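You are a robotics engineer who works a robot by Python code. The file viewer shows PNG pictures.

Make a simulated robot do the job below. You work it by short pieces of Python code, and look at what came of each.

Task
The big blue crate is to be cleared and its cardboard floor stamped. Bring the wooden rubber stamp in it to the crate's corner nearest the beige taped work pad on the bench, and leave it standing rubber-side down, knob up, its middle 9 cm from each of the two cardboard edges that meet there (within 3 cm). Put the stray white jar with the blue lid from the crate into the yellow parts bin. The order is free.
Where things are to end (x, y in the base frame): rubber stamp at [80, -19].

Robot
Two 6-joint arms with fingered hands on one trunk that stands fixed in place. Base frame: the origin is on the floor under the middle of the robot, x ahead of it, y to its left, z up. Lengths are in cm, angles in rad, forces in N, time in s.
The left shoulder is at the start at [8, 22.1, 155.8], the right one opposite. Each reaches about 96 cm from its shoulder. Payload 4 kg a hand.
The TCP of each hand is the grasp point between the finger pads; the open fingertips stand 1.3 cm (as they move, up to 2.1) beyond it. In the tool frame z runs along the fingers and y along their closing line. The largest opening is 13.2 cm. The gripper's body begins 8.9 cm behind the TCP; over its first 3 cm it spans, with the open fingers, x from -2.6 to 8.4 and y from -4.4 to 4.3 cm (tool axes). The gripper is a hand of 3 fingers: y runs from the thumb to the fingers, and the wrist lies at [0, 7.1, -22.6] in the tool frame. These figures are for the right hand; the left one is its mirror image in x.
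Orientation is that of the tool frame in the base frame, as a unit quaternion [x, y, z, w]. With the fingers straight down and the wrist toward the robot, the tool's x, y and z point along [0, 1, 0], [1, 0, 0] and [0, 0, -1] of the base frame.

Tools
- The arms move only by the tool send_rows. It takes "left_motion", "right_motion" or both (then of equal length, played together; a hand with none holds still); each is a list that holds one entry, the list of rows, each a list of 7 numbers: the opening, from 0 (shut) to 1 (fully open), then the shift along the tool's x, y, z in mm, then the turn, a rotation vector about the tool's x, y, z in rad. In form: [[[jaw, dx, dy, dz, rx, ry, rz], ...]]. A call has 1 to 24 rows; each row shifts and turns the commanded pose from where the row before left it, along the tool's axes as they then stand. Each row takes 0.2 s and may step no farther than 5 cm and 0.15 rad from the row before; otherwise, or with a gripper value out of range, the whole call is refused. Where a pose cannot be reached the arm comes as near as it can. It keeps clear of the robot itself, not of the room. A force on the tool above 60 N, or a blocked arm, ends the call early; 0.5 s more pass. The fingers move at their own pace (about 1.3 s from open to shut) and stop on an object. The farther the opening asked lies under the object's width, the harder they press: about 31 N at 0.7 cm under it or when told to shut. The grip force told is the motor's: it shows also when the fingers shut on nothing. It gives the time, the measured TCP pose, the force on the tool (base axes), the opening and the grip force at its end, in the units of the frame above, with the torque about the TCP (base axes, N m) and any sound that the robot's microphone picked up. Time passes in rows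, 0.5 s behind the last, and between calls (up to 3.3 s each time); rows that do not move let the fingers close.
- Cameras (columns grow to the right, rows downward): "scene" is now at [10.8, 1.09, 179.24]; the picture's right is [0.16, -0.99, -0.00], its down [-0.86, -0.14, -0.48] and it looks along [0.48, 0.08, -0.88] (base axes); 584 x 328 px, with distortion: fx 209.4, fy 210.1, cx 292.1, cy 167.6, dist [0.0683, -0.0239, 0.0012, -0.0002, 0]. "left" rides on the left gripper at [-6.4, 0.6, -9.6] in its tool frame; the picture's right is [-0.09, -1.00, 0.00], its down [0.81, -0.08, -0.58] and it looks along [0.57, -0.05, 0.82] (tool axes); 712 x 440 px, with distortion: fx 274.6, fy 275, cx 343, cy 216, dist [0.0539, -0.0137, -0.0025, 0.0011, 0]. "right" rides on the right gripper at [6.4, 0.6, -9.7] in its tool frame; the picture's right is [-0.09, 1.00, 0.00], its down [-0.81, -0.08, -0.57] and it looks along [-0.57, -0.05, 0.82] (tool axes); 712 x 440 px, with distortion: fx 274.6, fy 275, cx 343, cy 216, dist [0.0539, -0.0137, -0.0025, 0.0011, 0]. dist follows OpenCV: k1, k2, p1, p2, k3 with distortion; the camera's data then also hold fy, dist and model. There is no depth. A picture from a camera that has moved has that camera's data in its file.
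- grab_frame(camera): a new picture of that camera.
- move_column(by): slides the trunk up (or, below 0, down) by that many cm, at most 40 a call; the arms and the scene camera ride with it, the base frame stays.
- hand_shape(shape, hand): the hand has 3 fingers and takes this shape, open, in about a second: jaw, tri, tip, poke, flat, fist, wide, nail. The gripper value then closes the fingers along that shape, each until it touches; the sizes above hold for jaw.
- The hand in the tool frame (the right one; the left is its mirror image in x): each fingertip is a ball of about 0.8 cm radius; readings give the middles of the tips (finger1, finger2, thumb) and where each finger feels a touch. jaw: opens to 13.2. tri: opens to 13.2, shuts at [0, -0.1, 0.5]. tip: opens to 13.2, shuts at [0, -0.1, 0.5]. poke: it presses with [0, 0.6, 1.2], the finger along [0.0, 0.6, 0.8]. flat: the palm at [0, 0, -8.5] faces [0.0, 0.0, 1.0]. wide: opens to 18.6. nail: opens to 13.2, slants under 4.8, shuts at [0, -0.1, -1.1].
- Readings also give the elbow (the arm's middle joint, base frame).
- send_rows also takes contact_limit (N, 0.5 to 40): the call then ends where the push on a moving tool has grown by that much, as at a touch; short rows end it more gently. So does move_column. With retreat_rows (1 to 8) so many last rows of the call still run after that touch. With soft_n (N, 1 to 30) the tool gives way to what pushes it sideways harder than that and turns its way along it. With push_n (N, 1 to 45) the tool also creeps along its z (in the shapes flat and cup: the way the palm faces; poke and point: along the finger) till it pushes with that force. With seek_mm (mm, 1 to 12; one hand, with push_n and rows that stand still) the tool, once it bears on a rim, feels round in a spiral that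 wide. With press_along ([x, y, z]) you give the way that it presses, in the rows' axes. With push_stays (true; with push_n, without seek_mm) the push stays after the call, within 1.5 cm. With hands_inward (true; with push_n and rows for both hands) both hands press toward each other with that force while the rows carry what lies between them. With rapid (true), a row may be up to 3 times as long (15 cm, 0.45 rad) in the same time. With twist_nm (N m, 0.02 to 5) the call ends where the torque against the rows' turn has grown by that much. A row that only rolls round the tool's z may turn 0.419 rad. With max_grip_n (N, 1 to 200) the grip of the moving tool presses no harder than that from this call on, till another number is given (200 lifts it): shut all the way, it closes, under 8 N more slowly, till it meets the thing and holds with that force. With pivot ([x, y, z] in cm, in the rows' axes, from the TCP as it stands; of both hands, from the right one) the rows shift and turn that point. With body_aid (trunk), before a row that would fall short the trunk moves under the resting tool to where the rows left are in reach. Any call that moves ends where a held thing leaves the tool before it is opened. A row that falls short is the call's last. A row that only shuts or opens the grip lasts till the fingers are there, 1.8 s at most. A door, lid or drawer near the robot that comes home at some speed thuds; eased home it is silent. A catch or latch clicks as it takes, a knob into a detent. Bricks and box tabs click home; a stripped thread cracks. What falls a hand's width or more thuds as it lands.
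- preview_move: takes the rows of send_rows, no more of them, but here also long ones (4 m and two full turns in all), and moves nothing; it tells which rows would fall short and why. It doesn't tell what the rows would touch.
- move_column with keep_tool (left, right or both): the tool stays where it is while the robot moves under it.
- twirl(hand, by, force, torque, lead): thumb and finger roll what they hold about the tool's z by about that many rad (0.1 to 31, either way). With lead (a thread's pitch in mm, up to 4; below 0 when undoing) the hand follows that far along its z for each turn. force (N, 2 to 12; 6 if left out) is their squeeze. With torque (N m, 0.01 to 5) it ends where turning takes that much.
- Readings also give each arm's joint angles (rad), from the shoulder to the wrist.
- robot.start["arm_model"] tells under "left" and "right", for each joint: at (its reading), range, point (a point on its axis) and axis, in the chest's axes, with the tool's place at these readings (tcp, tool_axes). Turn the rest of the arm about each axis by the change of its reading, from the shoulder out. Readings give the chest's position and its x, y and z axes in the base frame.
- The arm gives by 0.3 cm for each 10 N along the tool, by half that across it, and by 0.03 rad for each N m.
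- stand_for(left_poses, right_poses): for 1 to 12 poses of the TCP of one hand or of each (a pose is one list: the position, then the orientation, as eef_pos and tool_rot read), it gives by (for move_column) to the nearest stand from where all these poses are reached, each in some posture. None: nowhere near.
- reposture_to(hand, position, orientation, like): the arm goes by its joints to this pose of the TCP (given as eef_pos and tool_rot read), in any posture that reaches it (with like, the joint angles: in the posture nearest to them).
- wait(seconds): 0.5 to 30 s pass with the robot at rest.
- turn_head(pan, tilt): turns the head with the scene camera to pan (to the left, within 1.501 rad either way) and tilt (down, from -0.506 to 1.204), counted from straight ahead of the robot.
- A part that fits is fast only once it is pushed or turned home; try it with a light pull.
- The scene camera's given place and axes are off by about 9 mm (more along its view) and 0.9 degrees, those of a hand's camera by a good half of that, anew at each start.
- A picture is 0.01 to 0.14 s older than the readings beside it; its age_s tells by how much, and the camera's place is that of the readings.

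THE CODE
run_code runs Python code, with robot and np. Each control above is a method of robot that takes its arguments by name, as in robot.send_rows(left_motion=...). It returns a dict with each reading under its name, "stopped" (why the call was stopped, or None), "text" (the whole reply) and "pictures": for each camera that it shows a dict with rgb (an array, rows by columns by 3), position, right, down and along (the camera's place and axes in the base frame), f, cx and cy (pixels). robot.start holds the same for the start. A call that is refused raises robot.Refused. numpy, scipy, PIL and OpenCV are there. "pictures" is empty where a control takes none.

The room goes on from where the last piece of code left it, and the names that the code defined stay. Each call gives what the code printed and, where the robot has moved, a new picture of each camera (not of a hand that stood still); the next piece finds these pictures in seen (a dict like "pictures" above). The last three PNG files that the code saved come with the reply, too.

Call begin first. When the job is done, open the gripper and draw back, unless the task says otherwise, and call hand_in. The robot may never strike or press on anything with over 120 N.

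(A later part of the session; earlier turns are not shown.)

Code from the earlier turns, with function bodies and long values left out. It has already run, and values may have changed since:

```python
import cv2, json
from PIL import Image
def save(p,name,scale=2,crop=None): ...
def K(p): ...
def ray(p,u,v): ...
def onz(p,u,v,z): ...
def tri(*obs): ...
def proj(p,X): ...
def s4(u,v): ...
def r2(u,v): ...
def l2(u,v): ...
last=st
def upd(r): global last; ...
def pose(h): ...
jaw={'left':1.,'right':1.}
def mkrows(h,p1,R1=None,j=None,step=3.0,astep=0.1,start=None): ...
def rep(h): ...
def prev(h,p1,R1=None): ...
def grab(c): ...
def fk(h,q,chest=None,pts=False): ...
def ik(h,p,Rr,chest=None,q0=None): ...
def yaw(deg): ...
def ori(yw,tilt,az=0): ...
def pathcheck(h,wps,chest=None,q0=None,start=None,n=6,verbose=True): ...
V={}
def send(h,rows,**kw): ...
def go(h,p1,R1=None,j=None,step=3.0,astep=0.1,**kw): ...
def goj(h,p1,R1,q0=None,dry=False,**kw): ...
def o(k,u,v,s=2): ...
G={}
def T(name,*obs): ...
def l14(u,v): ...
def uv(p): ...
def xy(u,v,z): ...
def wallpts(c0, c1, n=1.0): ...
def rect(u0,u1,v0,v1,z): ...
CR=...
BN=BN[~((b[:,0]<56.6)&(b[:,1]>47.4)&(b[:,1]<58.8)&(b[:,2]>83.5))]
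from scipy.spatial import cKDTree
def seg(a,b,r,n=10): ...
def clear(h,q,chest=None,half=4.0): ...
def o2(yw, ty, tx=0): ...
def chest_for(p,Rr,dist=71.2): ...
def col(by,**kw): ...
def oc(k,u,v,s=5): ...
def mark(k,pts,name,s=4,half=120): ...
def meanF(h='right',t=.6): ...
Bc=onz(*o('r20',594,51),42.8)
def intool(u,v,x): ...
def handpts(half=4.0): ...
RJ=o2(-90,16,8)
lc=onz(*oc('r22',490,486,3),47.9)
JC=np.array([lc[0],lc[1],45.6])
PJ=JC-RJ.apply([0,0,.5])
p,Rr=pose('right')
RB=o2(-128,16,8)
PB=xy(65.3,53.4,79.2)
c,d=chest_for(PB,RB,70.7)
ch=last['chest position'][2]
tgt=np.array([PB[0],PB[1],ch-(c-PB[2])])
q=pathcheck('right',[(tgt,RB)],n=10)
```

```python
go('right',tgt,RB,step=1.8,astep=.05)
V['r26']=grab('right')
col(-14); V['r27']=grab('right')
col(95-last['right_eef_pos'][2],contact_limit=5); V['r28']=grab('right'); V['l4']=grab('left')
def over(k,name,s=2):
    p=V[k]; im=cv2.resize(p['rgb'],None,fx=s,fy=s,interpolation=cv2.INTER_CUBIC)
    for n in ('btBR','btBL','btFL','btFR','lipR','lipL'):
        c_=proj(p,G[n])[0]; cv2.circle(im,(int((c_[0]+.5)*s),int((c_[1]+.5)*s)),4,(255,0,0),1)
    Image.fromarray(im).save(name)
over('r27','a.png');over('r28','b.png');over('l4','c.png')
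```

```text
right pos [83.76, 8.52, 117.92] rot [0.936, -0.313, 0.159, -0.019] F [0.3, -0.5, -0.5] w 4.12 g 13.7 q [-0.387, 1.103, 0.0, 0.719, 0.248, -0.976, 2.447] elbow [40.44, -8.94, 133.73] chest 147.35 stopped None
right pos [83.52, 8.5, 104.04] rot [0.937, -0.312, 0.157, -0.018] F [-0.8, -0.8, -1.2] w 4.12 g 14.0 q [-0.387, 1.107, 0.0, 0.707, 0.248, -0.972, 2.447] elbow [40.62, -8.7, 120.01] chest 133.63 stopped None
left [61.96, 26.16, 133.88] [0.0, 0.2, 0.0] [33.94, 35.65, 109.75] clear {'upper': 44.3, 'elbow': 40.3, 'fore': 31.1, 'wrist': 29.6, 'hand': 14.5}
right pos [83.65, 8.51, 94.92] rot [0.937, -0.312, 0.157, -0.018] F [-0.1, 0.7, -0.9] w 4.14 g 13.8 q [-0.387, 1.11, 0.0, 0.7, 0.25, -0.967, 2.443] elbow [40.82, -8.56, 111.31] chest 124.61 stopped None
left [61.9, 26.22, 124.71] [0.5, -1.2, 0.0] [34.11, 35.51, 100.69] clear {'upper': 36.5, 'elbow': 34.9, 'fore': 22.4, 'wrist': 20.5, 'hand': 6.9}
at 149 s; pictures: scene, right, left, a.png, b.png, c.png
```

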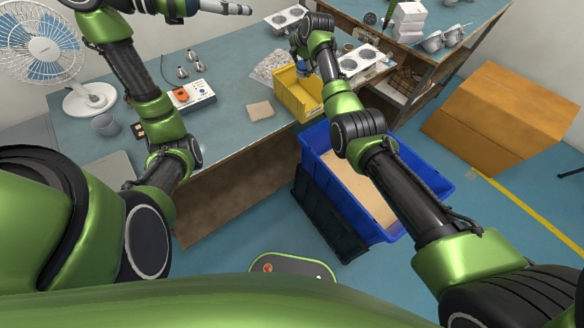

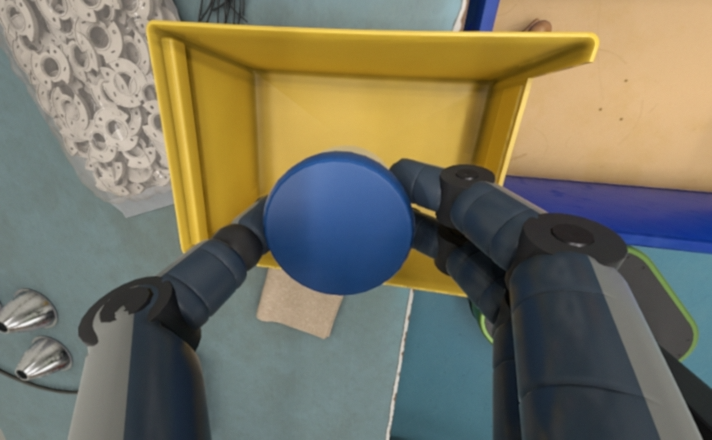

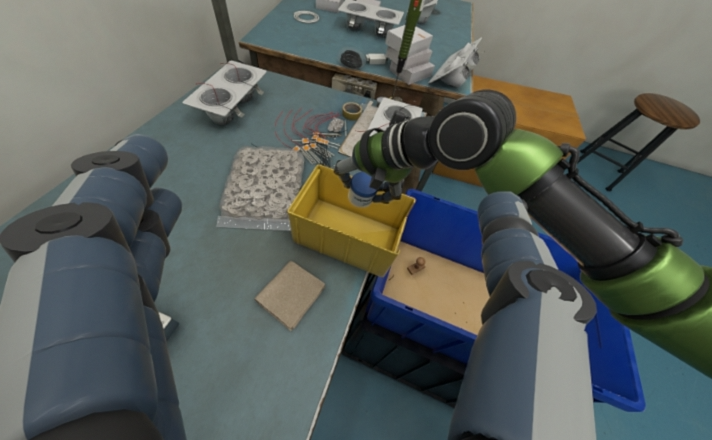

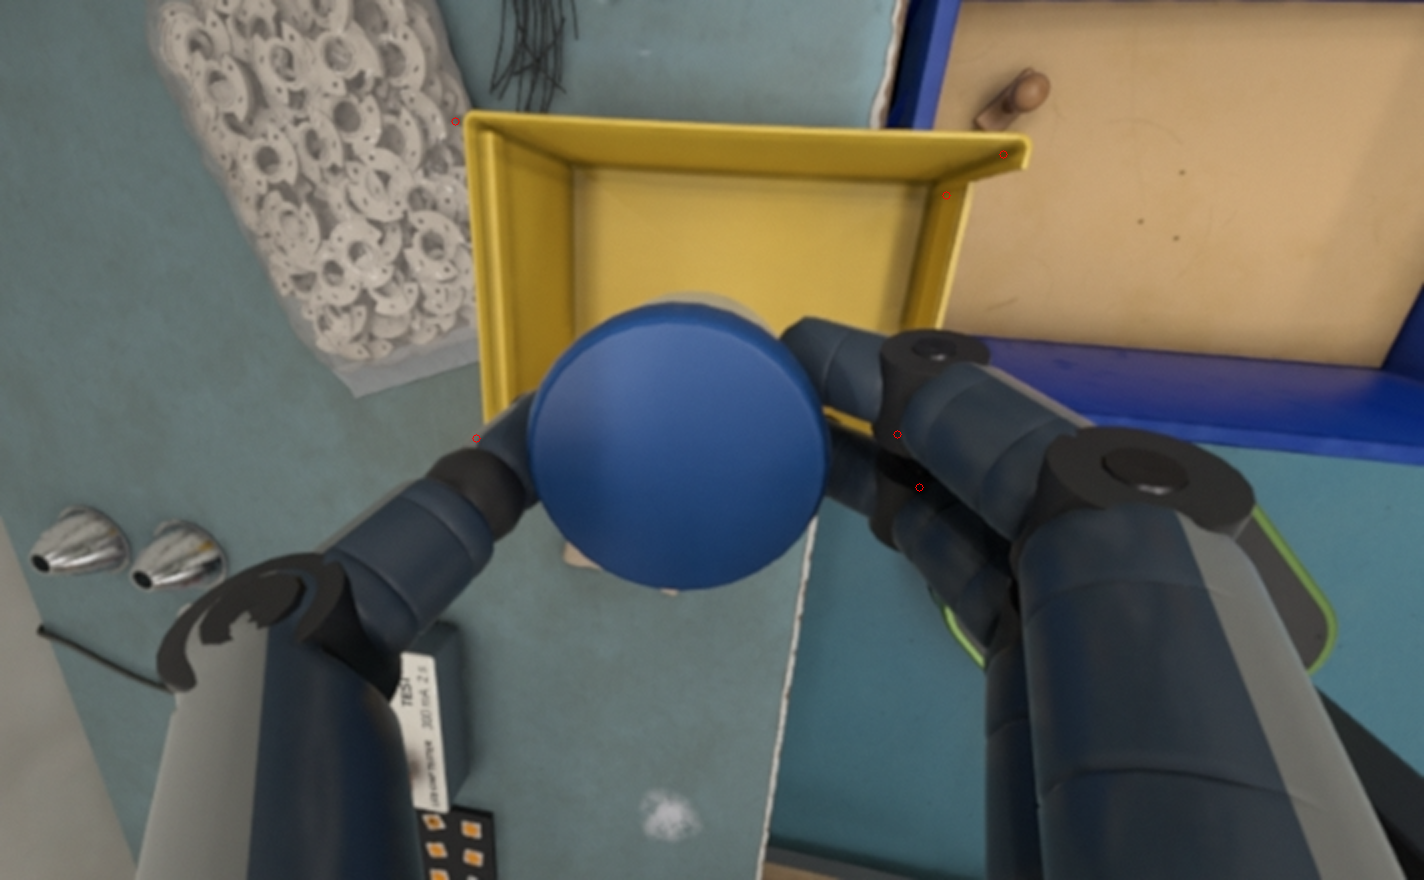

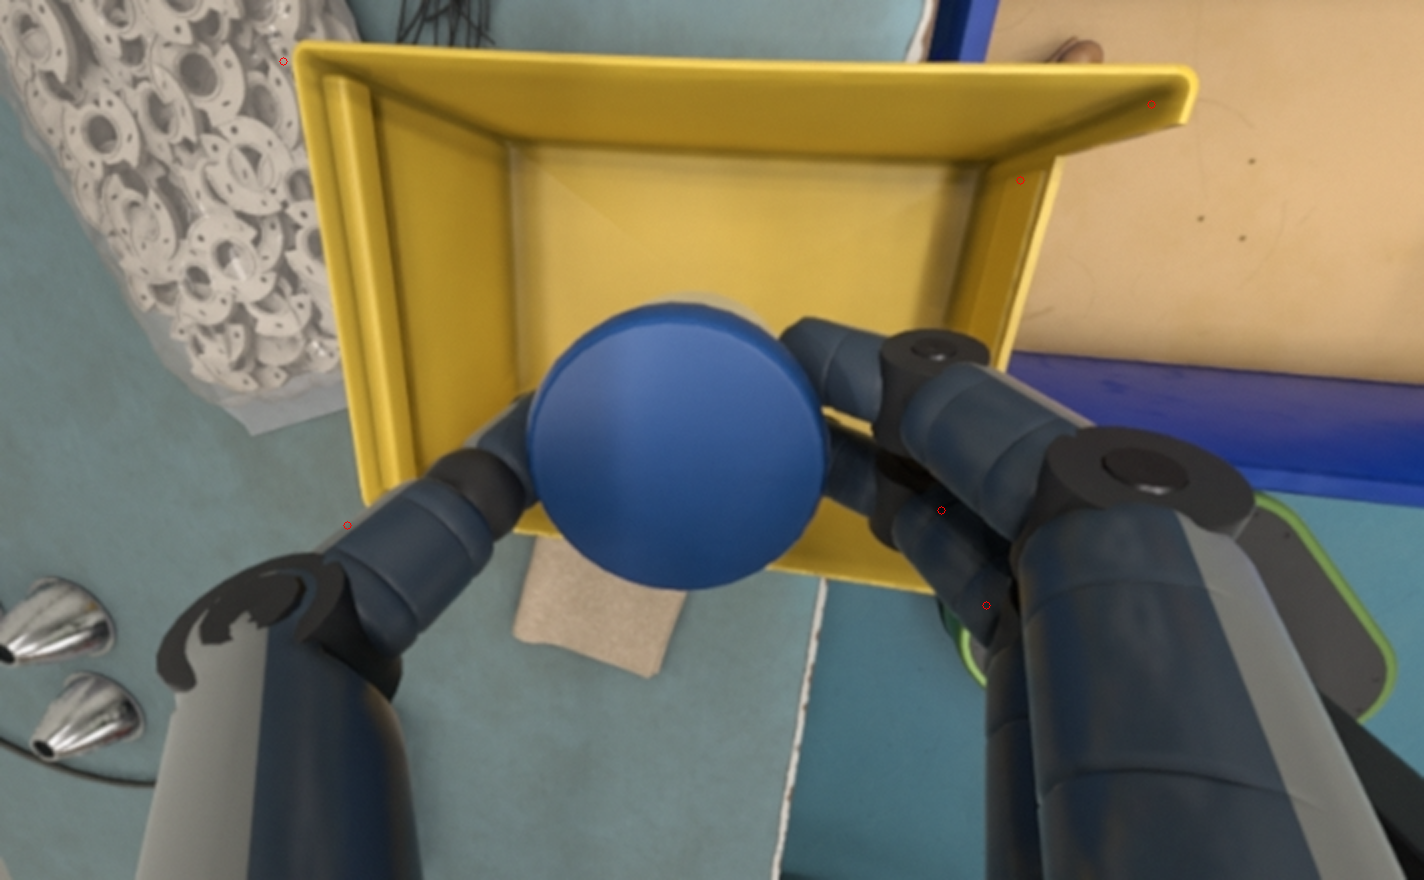

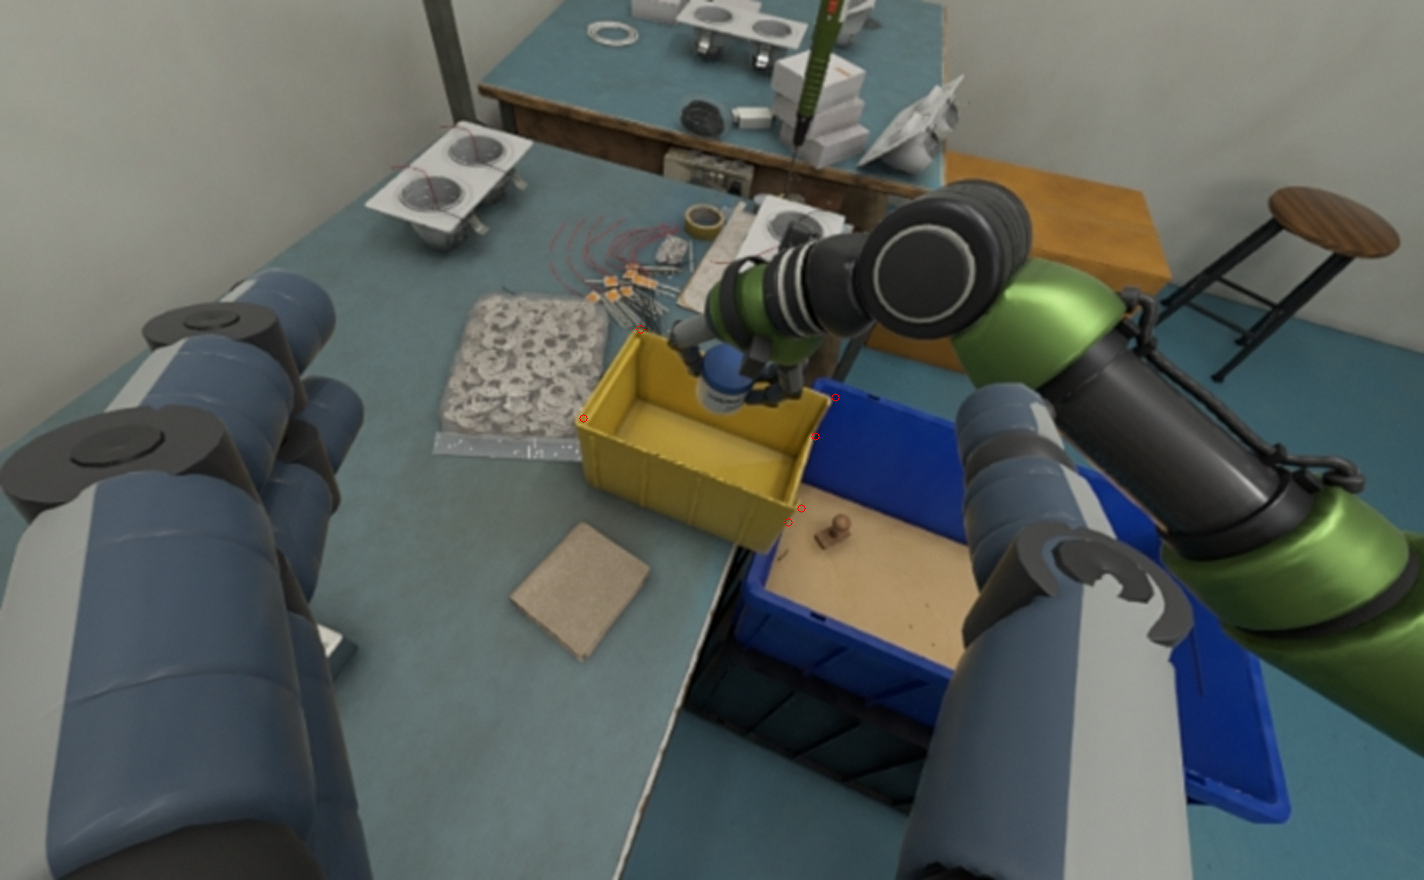

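```python
for n,obs in (('tBR',[o('r27',468,112),o('r28',298,44)]),('tFR',[o('r27',1029,135),o('r28',1194,68),o('r2',310,345)]),('lipR',[o('r27',970,183),o('r28',1062,157)]),
              ('fBR',[o('r27',572,165),o('r28',507,141),o('r2',155,210)]),('fFR',[o('r27',926,183),o('r28',982,163)])):
    x,e=tri(*obs); print(n,uv(x),e)
for z in (88,88.8): print(z,[uv(onz(*o('r28',*a),z)) for a in ((298,44),(1194,68),(364,500),(530,535),(900,588))])
print('tcp',uv(pose('right')[0]),'cam',uv(V['r28']['position']))
print('bench edge',uv(onz(*o('r28',820,590),75)))
```

```text
tBR [77.9  60.8  88.84] [0.01, 0.01]
tFR [54.88 60.77 88.89] [0.09, 0.18, 0.27]
lipR [55.3  59.65 84.18] [0.04, 0.04]
fBR [75.4  58.97 80.52] [1.1, 0.88, 1.95]
fFR [56.22 60.01 79.39] [0.03, 0.03]
88 [array([78.59, 61.02, 88.  ]), array([54.51, 61.14, 88.  ]), array([78.8 , 45.92, 88.  ]), array([71.96, 45.4 , 88.  ]), array([58.14, 45.5 , 88.  ])]
88.8 [array([77.92, 60.83, 88.8 ]), array([54.93, 60.94, 88.8 ]), array([78.12, 46.41, 88.8 ]), array([71.6 , 45.91, 88.8 ]), array([58.4 , 46.01, 88.8 ])]
tcp [65.17 53.13 94.92] cam [ 63.8   56.82 105.71]
bench edge [58.63 36.16 75.  ]
at 149 s; pictures: none, as the robot has not moved
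```

```python
sh=xy(-.75,.35,0); KD=cKDTree(np.vstack([CR,BN+sh]))
p,Rr=pose('right')
go('right',xy(65.2,53.75,p[2]),RB,step=.4)
print(uv(pose('right')[0]))
F0=meanF(t=1); print(F0)
col(-8,contact_limit=3); print(meanF())
col(-4.5,contact_limit=3); print(meanF())
save(grab('left'),'l.png',4,(260,110,480,310))
```

```text
right pos [84.05, 8.04, 94.88] rot [0.937, -0.314, 0.154, -0.021] F [-0.4, -0.4, -1.6] w 4.14 g 14.5 q [-0.377, 1.126, 0.0, 0.665, 0.269, -0.951, 2.429] elbow [40.71, -9.05, 112.09] chest 124.61 stopped None
[65.12 53.75 94.88]
[ 0.1  -0.01 -1.47]
right pos [84.2, 8.07, 86.93] rot [0.936, -0.314, 0.155, -0.021] F [-0.6, 1.1, -1.1] w 4.14 g 13.9 q [-0.377, 1.129, 0.0, 0.66, 0.269, -0.949, 2.426] elbow [41.21, -9.1, 104.1] chest 116.69 stopped None
left [61.92, 26.08, 116.79] [-1.0, 0.6, 0.0] [33.91, 35.28, 93.07] clear {'upper': 29.4, 'elbow': 29.3, 'fore': 14.6, 'wrist': 12.6, 'hand': 4.1}
[-0.05  0.02 -1.31]
right pos [84.19, 8.15, 82.33] rot [0.937, -0.314, 0.154, -0.02] F [0.3, -0.2, -1.3] w 4.14 g 14.2 q [-0.377, 1.133, 0.0, 0.656, 0.269, -0.949, 2.428] elbow [41.2, -8.82, 99.53] chest 112.08 stopped None
left [61.97, 26.09, 112.19] [0.4, -0.5, 0.3] [33.76, 35.16, 88.17] clear {'upper': 25.1, 'elbow': 24.9, 'fore': 10.2, 'wrist': 8.1, 'hand': 2.7}
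[-0.19  0.01 -1.51]
at 161 s; pictures: scene, right, left, l.png
```

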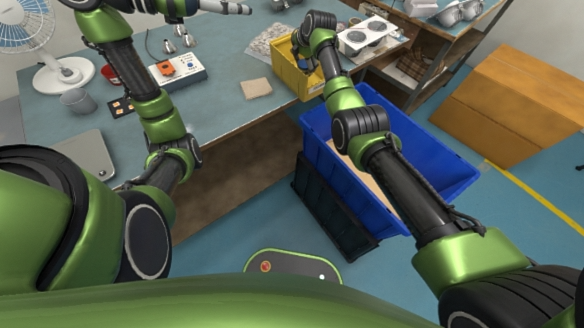

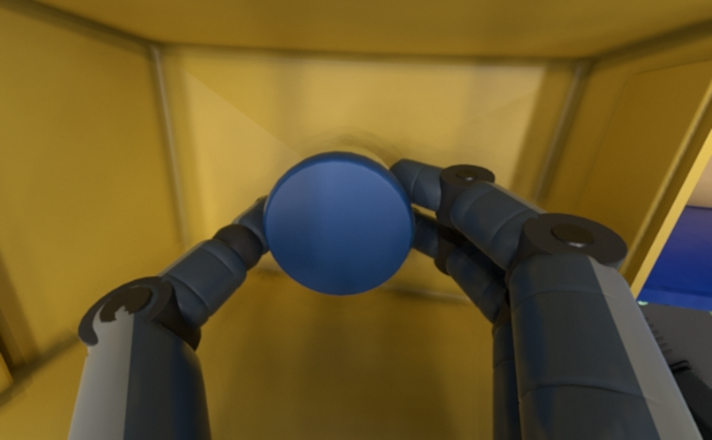

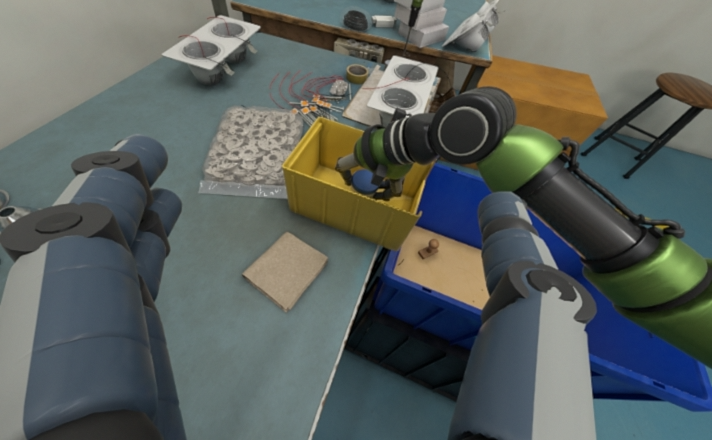

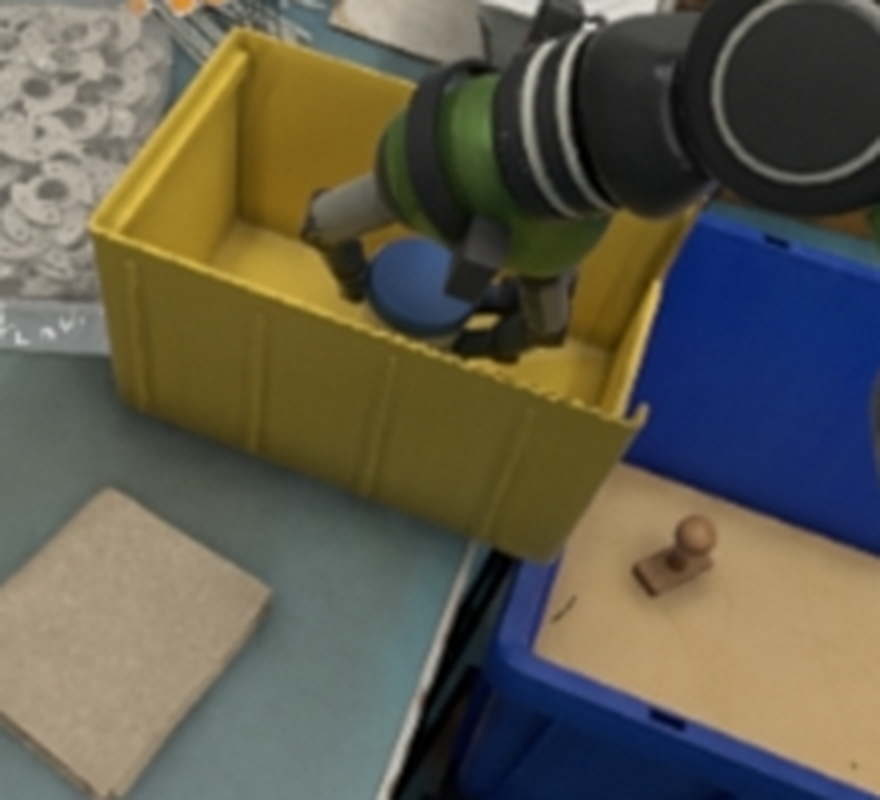

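```python
for i in range(12):
    r=upd(robot.move_column(by=-0.4,contact_limit=3))
    F=meanF(); print(last['right_eef_pos'],F,last['right_torque'],r['stopped'])
    if F[2]-F0[2]>1.0 or np.linalg.norm(F[:2])>1.5 or r['stopped']: break
print(last.get('right_touch'))
save(grab('left'),'l.png',4,(260,110,480,310))
```

```text
[84.15, 8.15, 82.04] [-0.31  0.13 -0.98] [0.01, 0.0, -0.03] None
[84.28, 8.03, 81.55] [ 0.01 -0.31 -1.46] [-0.03, -0.01, 0.02] None
[84.17, 8.07, 81.33] [ 0.29  0.04 -1.14] [0.01, 0.03, 0.0] None
[84.17, 8.11, 80.82] [ 0.07 -0.19 -1.41] [0.0, -0.03, -0.01] None
[84.06, 8.12, 80.42] [-0.18  0.07 -0.87] [-0.02, 0.05, 0.02] None
[84.16, 7.98, 79.95] [ 0.06  0.47 -1.48] [-0.03, 0.01, -0.02] None
[84.11, 7.94, 79.58] [-0.52  0.22 -0.85] [-0.01, 0.05, -0.01] None
[84.17, 7.95, 79.46] [ 0.35 -0.43 -0.37] [-0.03, -0.01, 0.03] the force on the tool changed by as much as was asked; the commanded pose is now the measured one
[[0.8, 1.91, 0.45], [-0.97, 2.01, 0.5], [0.0, -2.9, -0.06]]
at 173 s; pictures: scene, right, left, l.png
```

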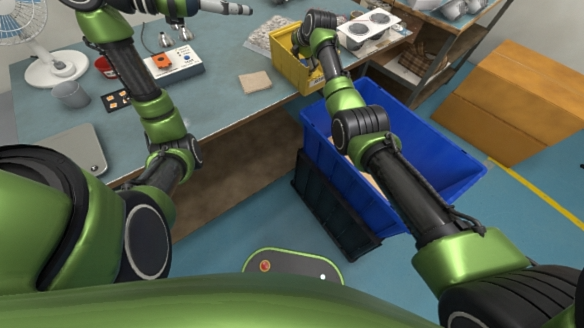

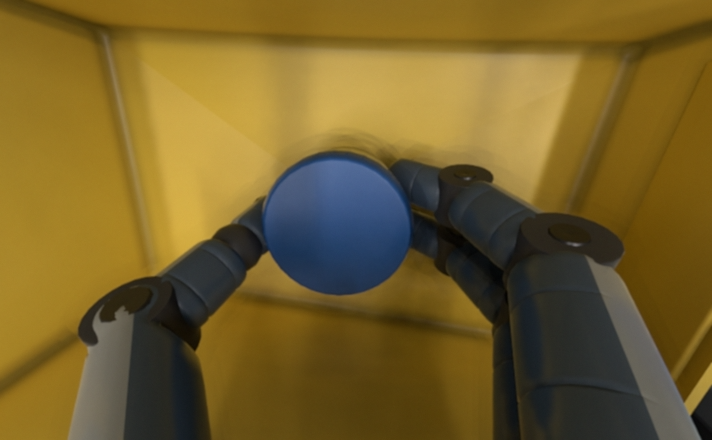

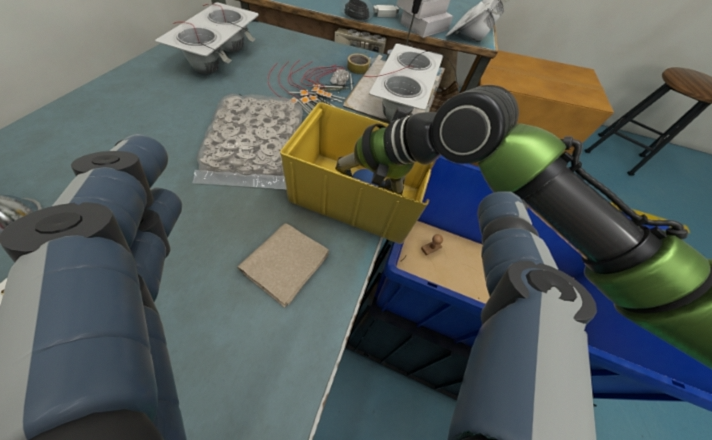

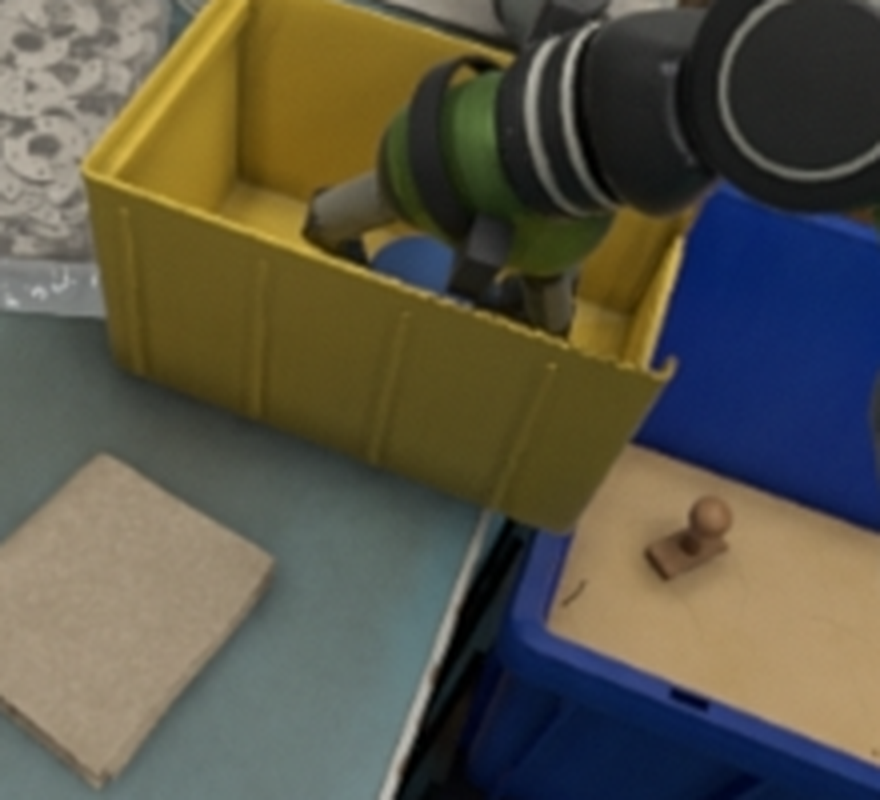

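```python
r=send('right',[[j,0,0,0,0,0,0] for j in (.30,.33,.36,.40,.44,.48,.53)]); jaw['right']=.53
rep('right'); print(last['right_fingertips'],r.get('right_touch'),meanF())
print([l for l in r['text'].split('\n') if 'sound' in l or 'thud' in l])
```

```text
right pos [84.15, 7.93, 79.44] rot [0.936, -0.314, 0.155, -0.021] F [0.4, 0.2, -0.7] w 6.85 g 0.1 q [-0.377, 1.127, 0.0, 0.668, 0.269, -0.956, 2.429] elbow [41.16, -9.08, 96.35] chest 109.09 stopped None
[[1.22, 4.28, 0.48], [-1.24, 4.18, 0.52], [0.04, -4.41, 0.43]] None [-0.1  -0.19 -0.22]
[]
at 176 s; pictures: scene, right
```

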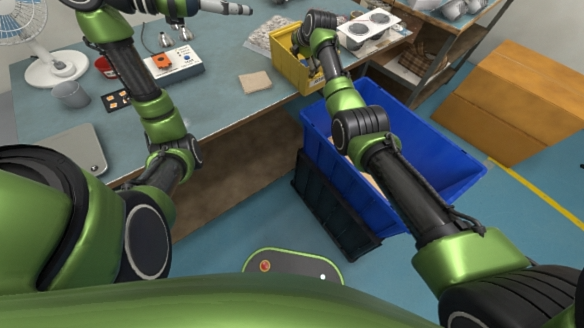

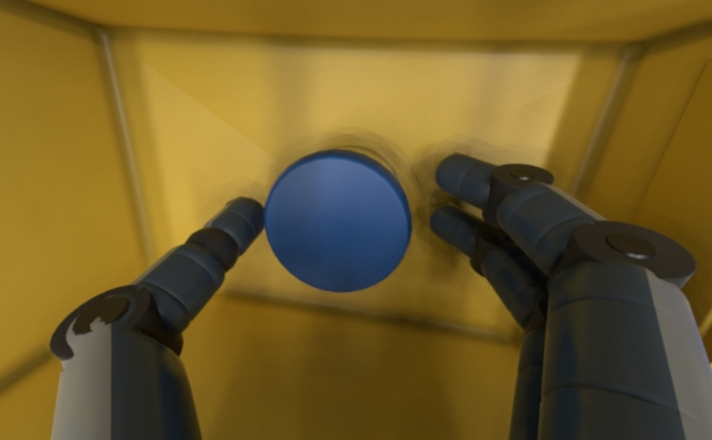

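```python
col(6,contact_limit=3)
V['r29']=grab('right')
col(20); V['r30']=grab('right'); V['l5']=grab('left')
over('r30','b.png');over('l5','c.png')
```

```text
right pos [84.13, 8.0, 85.58] rot [0.936, -0.314, 0.155, -0.021] F [0.3, -1.1, 0.1] w 6.9 g 0.1 q [-0.377, 1.129, 0.0, 0.672, 0.267, -0.96, 2.431] elbow [40.88, -8.9, 102.32] chest 114.87 stopped None
left [62.14, 26.09, 115.17] [0.5, 0.1, 0.2] [34.0, 35.58, 91.36] clear {'upper': 27.6, 'elbow': 27.5, 'fore': 13.2, 'wrist': 11.2, 'hand': 3.7}
right pos [84.3, 8.2, 105.5] rot [0.936, -0.314, 0.155, -0.021] F [0.1, -0.6, 0.0] w 6.9 g 0.1 q [-0.377, 1.129, 0.0, 0.665, 0.267, -0.955, 2.429] elbow [40.9, -9.03, 122.51] chest 134.88 stopped None
left [62.08, 26.08, 135.02] [-0.4, 0.2, 0.1] [34.17, 35.33, 111.27] clear {'upper': 44.9, 'elbow': 41.1, 'fore': 32.4, 'wrist': 30.9, 'hand': 15.7}
at 183 s; pictures: scene, right, left, b.png, c.png
```

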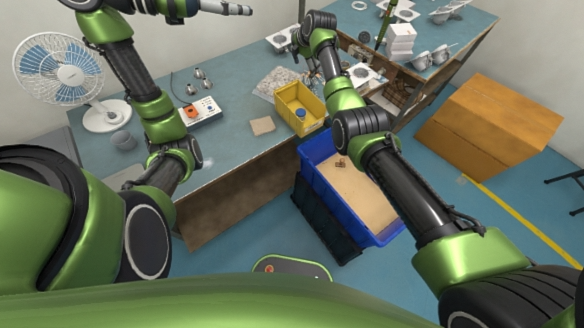

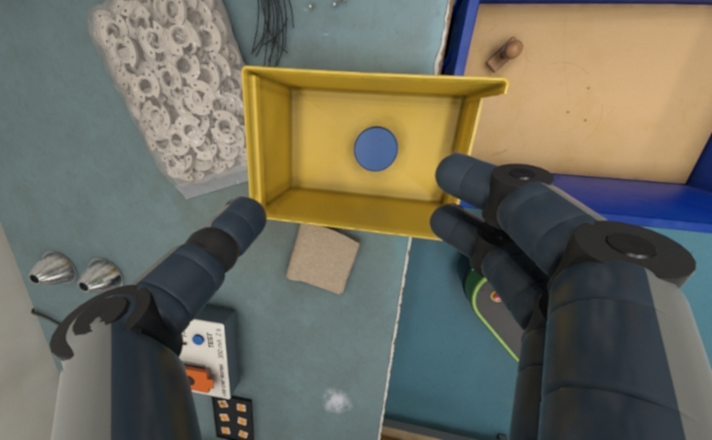

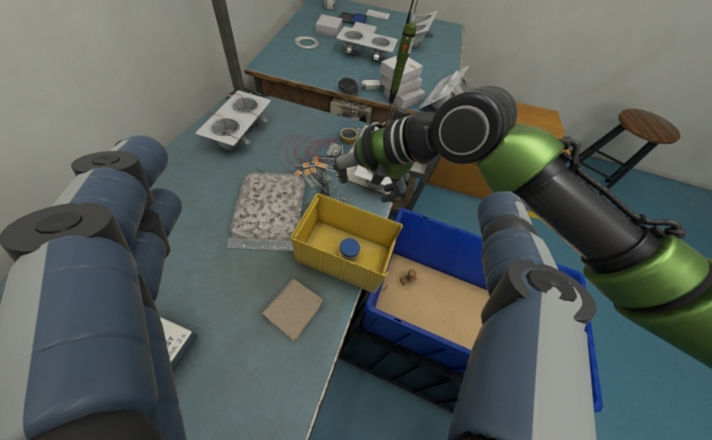

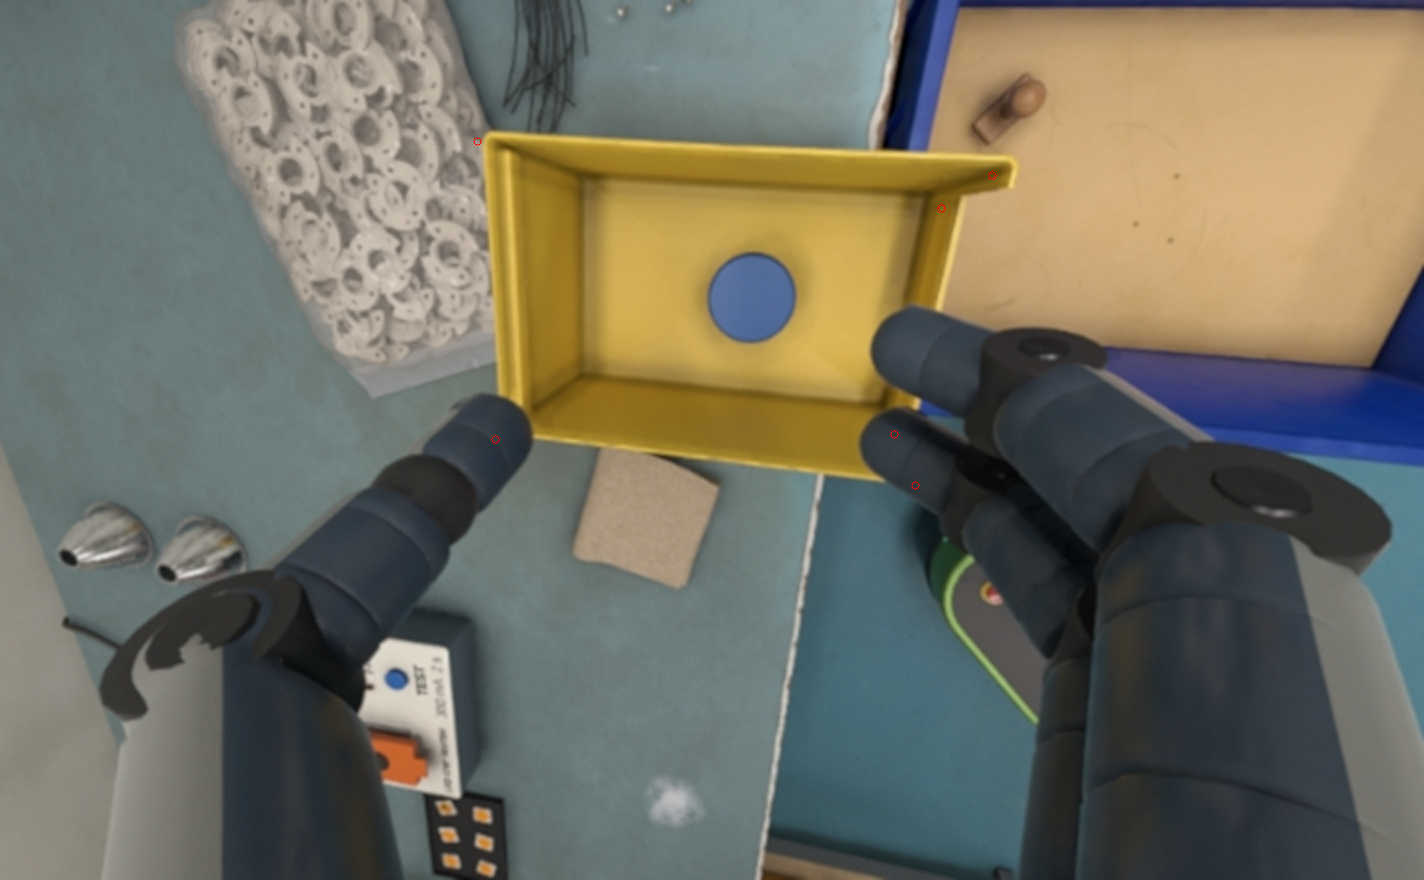

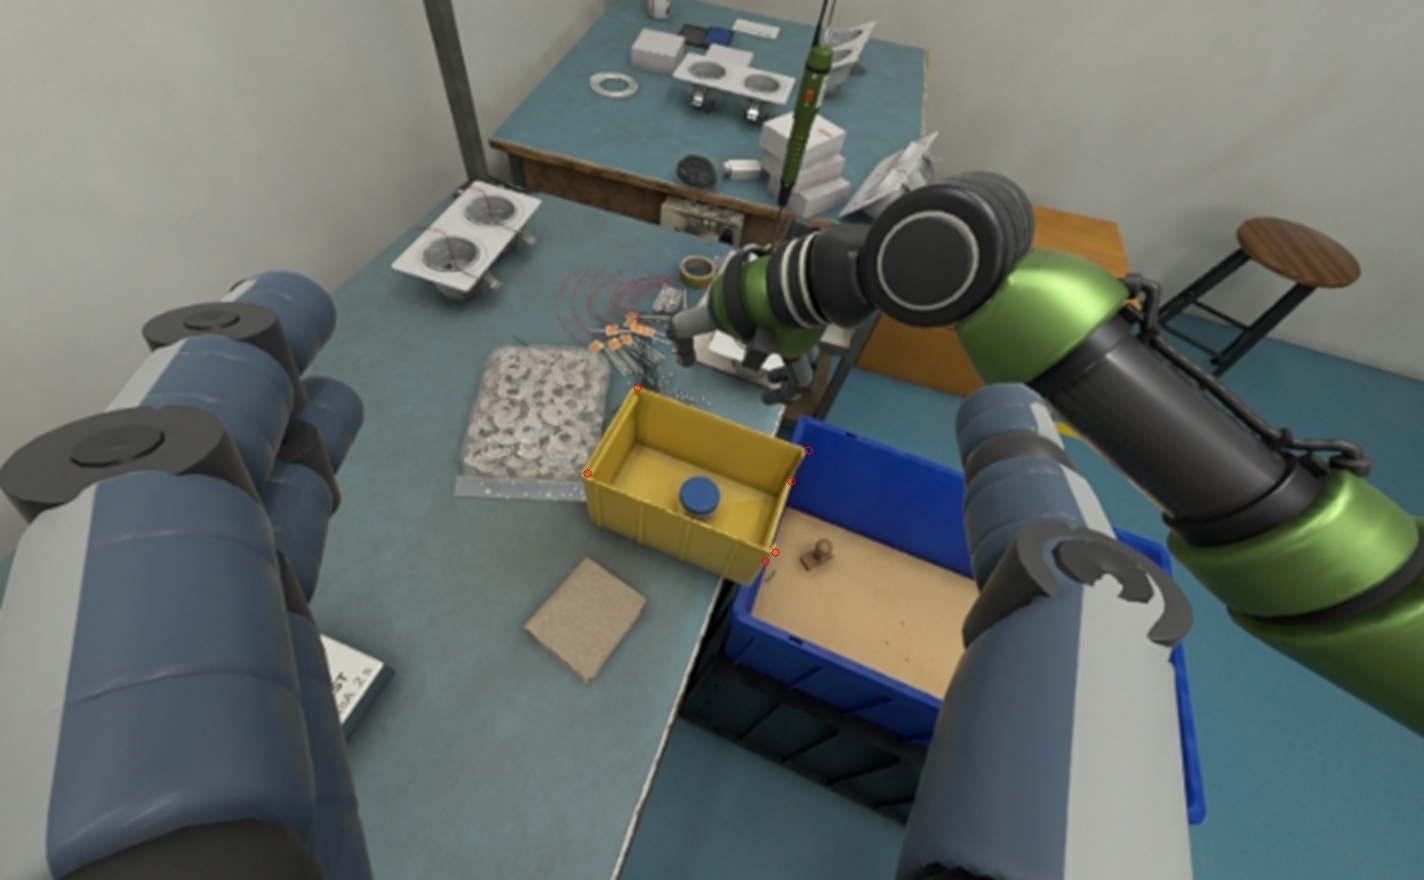

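```python
col(15)
go('right',[72,-18,102],ori(-90,35),j=1.0,step=2.5,astep=.08)
upd(robot.wait(seconds=3))
V['r31']=grab('right')
mark('r31',[(np.array([79.69,-19.79,49.4]),1.6),(Bc,.3)],'a.png',4,110)
save(V['r31'],'b.png',2)
```

```text
right pos [84.23, 8.1, 120.42] rot [0.936, -0.314, 0.155, -0.021] F [0.2, -0.1, 0.2] w 6.9 g 0.1 q [-0.377, 1.126, 0.0, 0.672, 0.267, -0.958, 2.431] elbow [40.74, -9.03, 137.02] chest 149.82 stopped None
left [61.94, 26.15, 150.04] [-0.6, 0.0, -0.2] [34.22, 35.25, 125.87] clear {'upper': 55.3, 'elbow': 52.4, 'fore': 46.7, 'wrist': 45.9, 'hand': 30.1}
right pos [72.06, -17.97, 102.02] rot [0.954, 0.003, 0.3, 0.0] F [-0.5, -0.4, -0.1] w 13.15 g 0.1 q [0.061, 0.363, 0.0, 1.449, 0.761, -1.33, 1.276] elbow [24.68, -23.04, 115.98] chest 149.86 stopped None
at 193 s; pictures: scene, right, left, a.png, b.png
```

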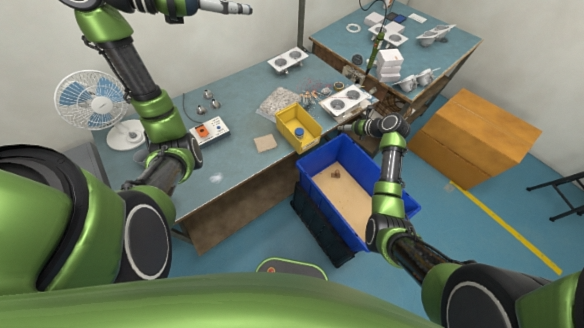

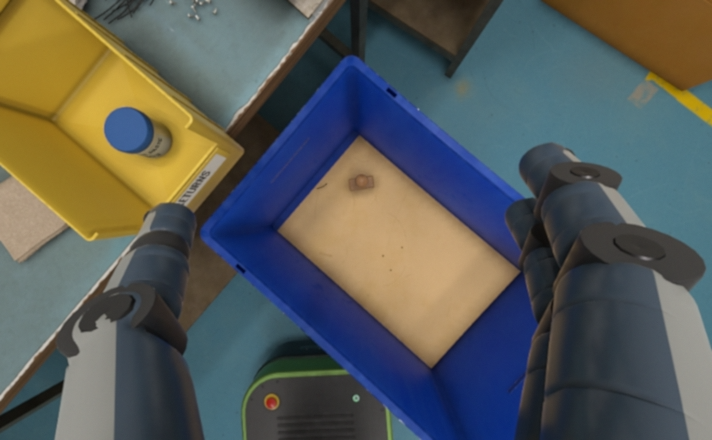

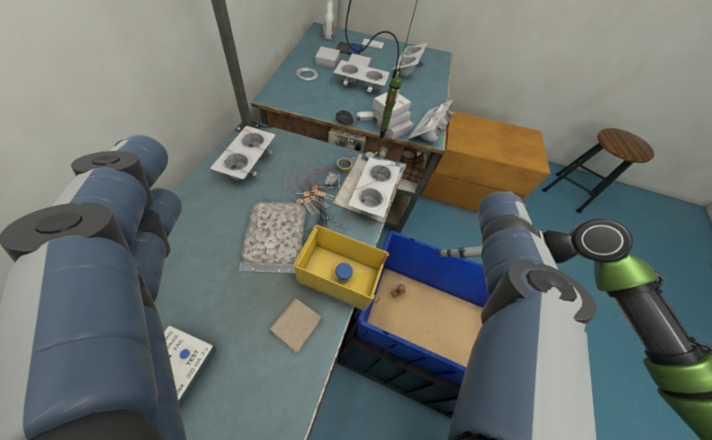

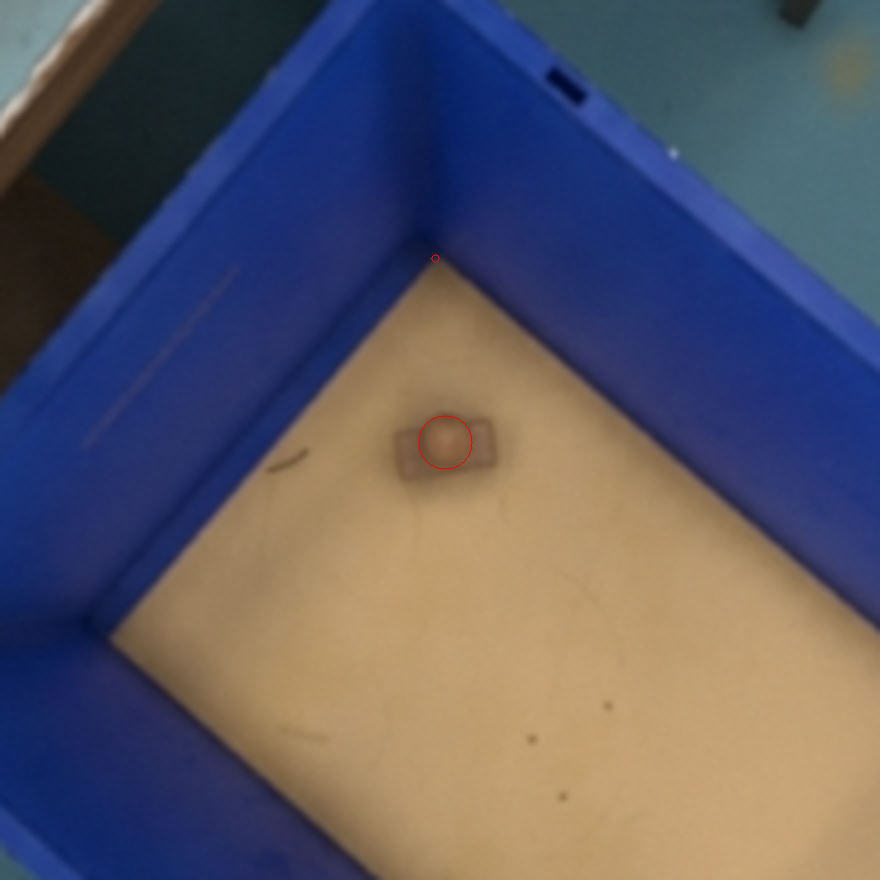

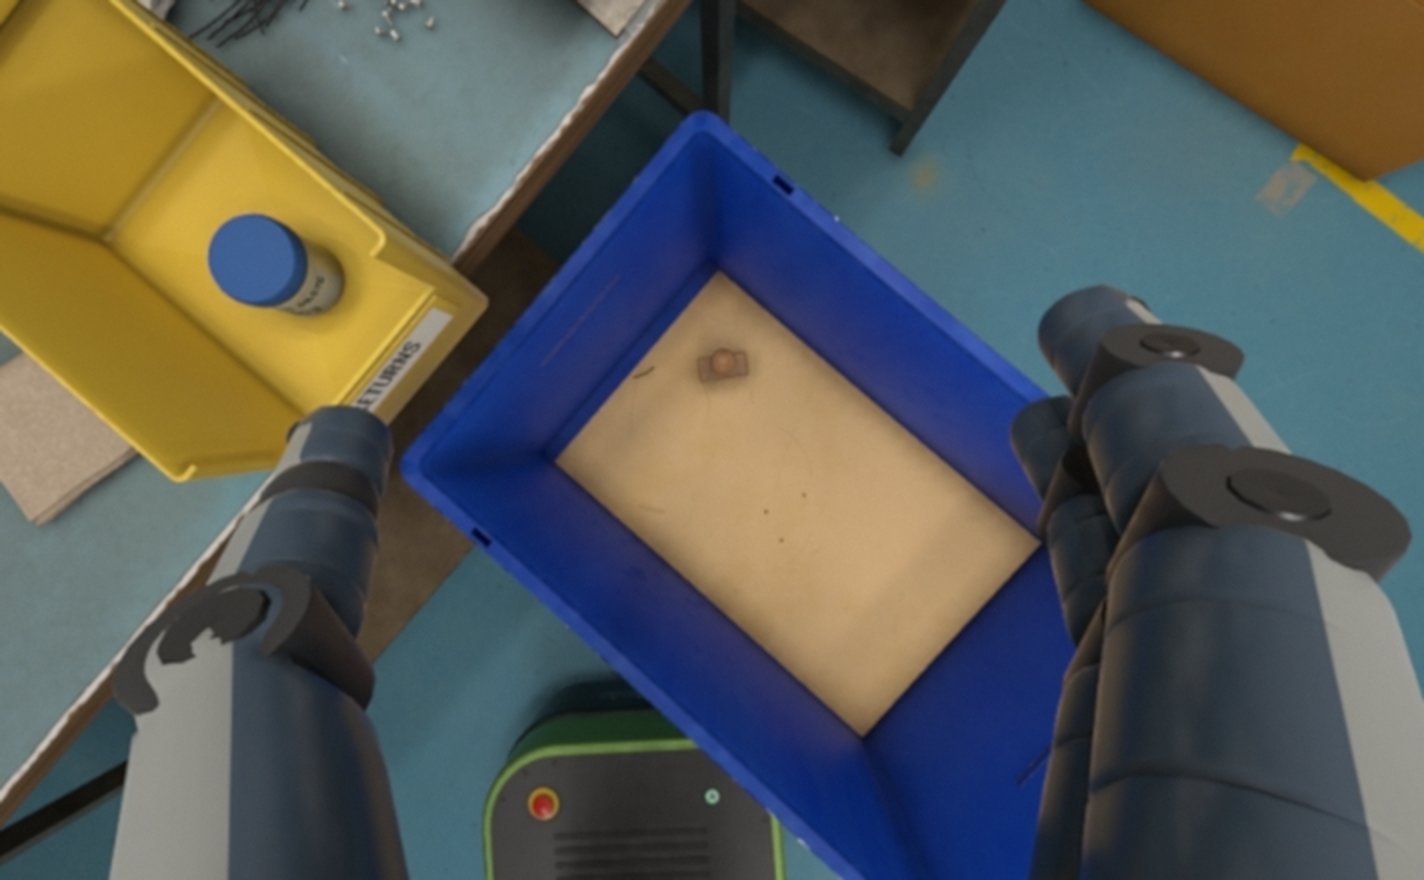

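Request:
hand_in()

```text
Handed in.
```

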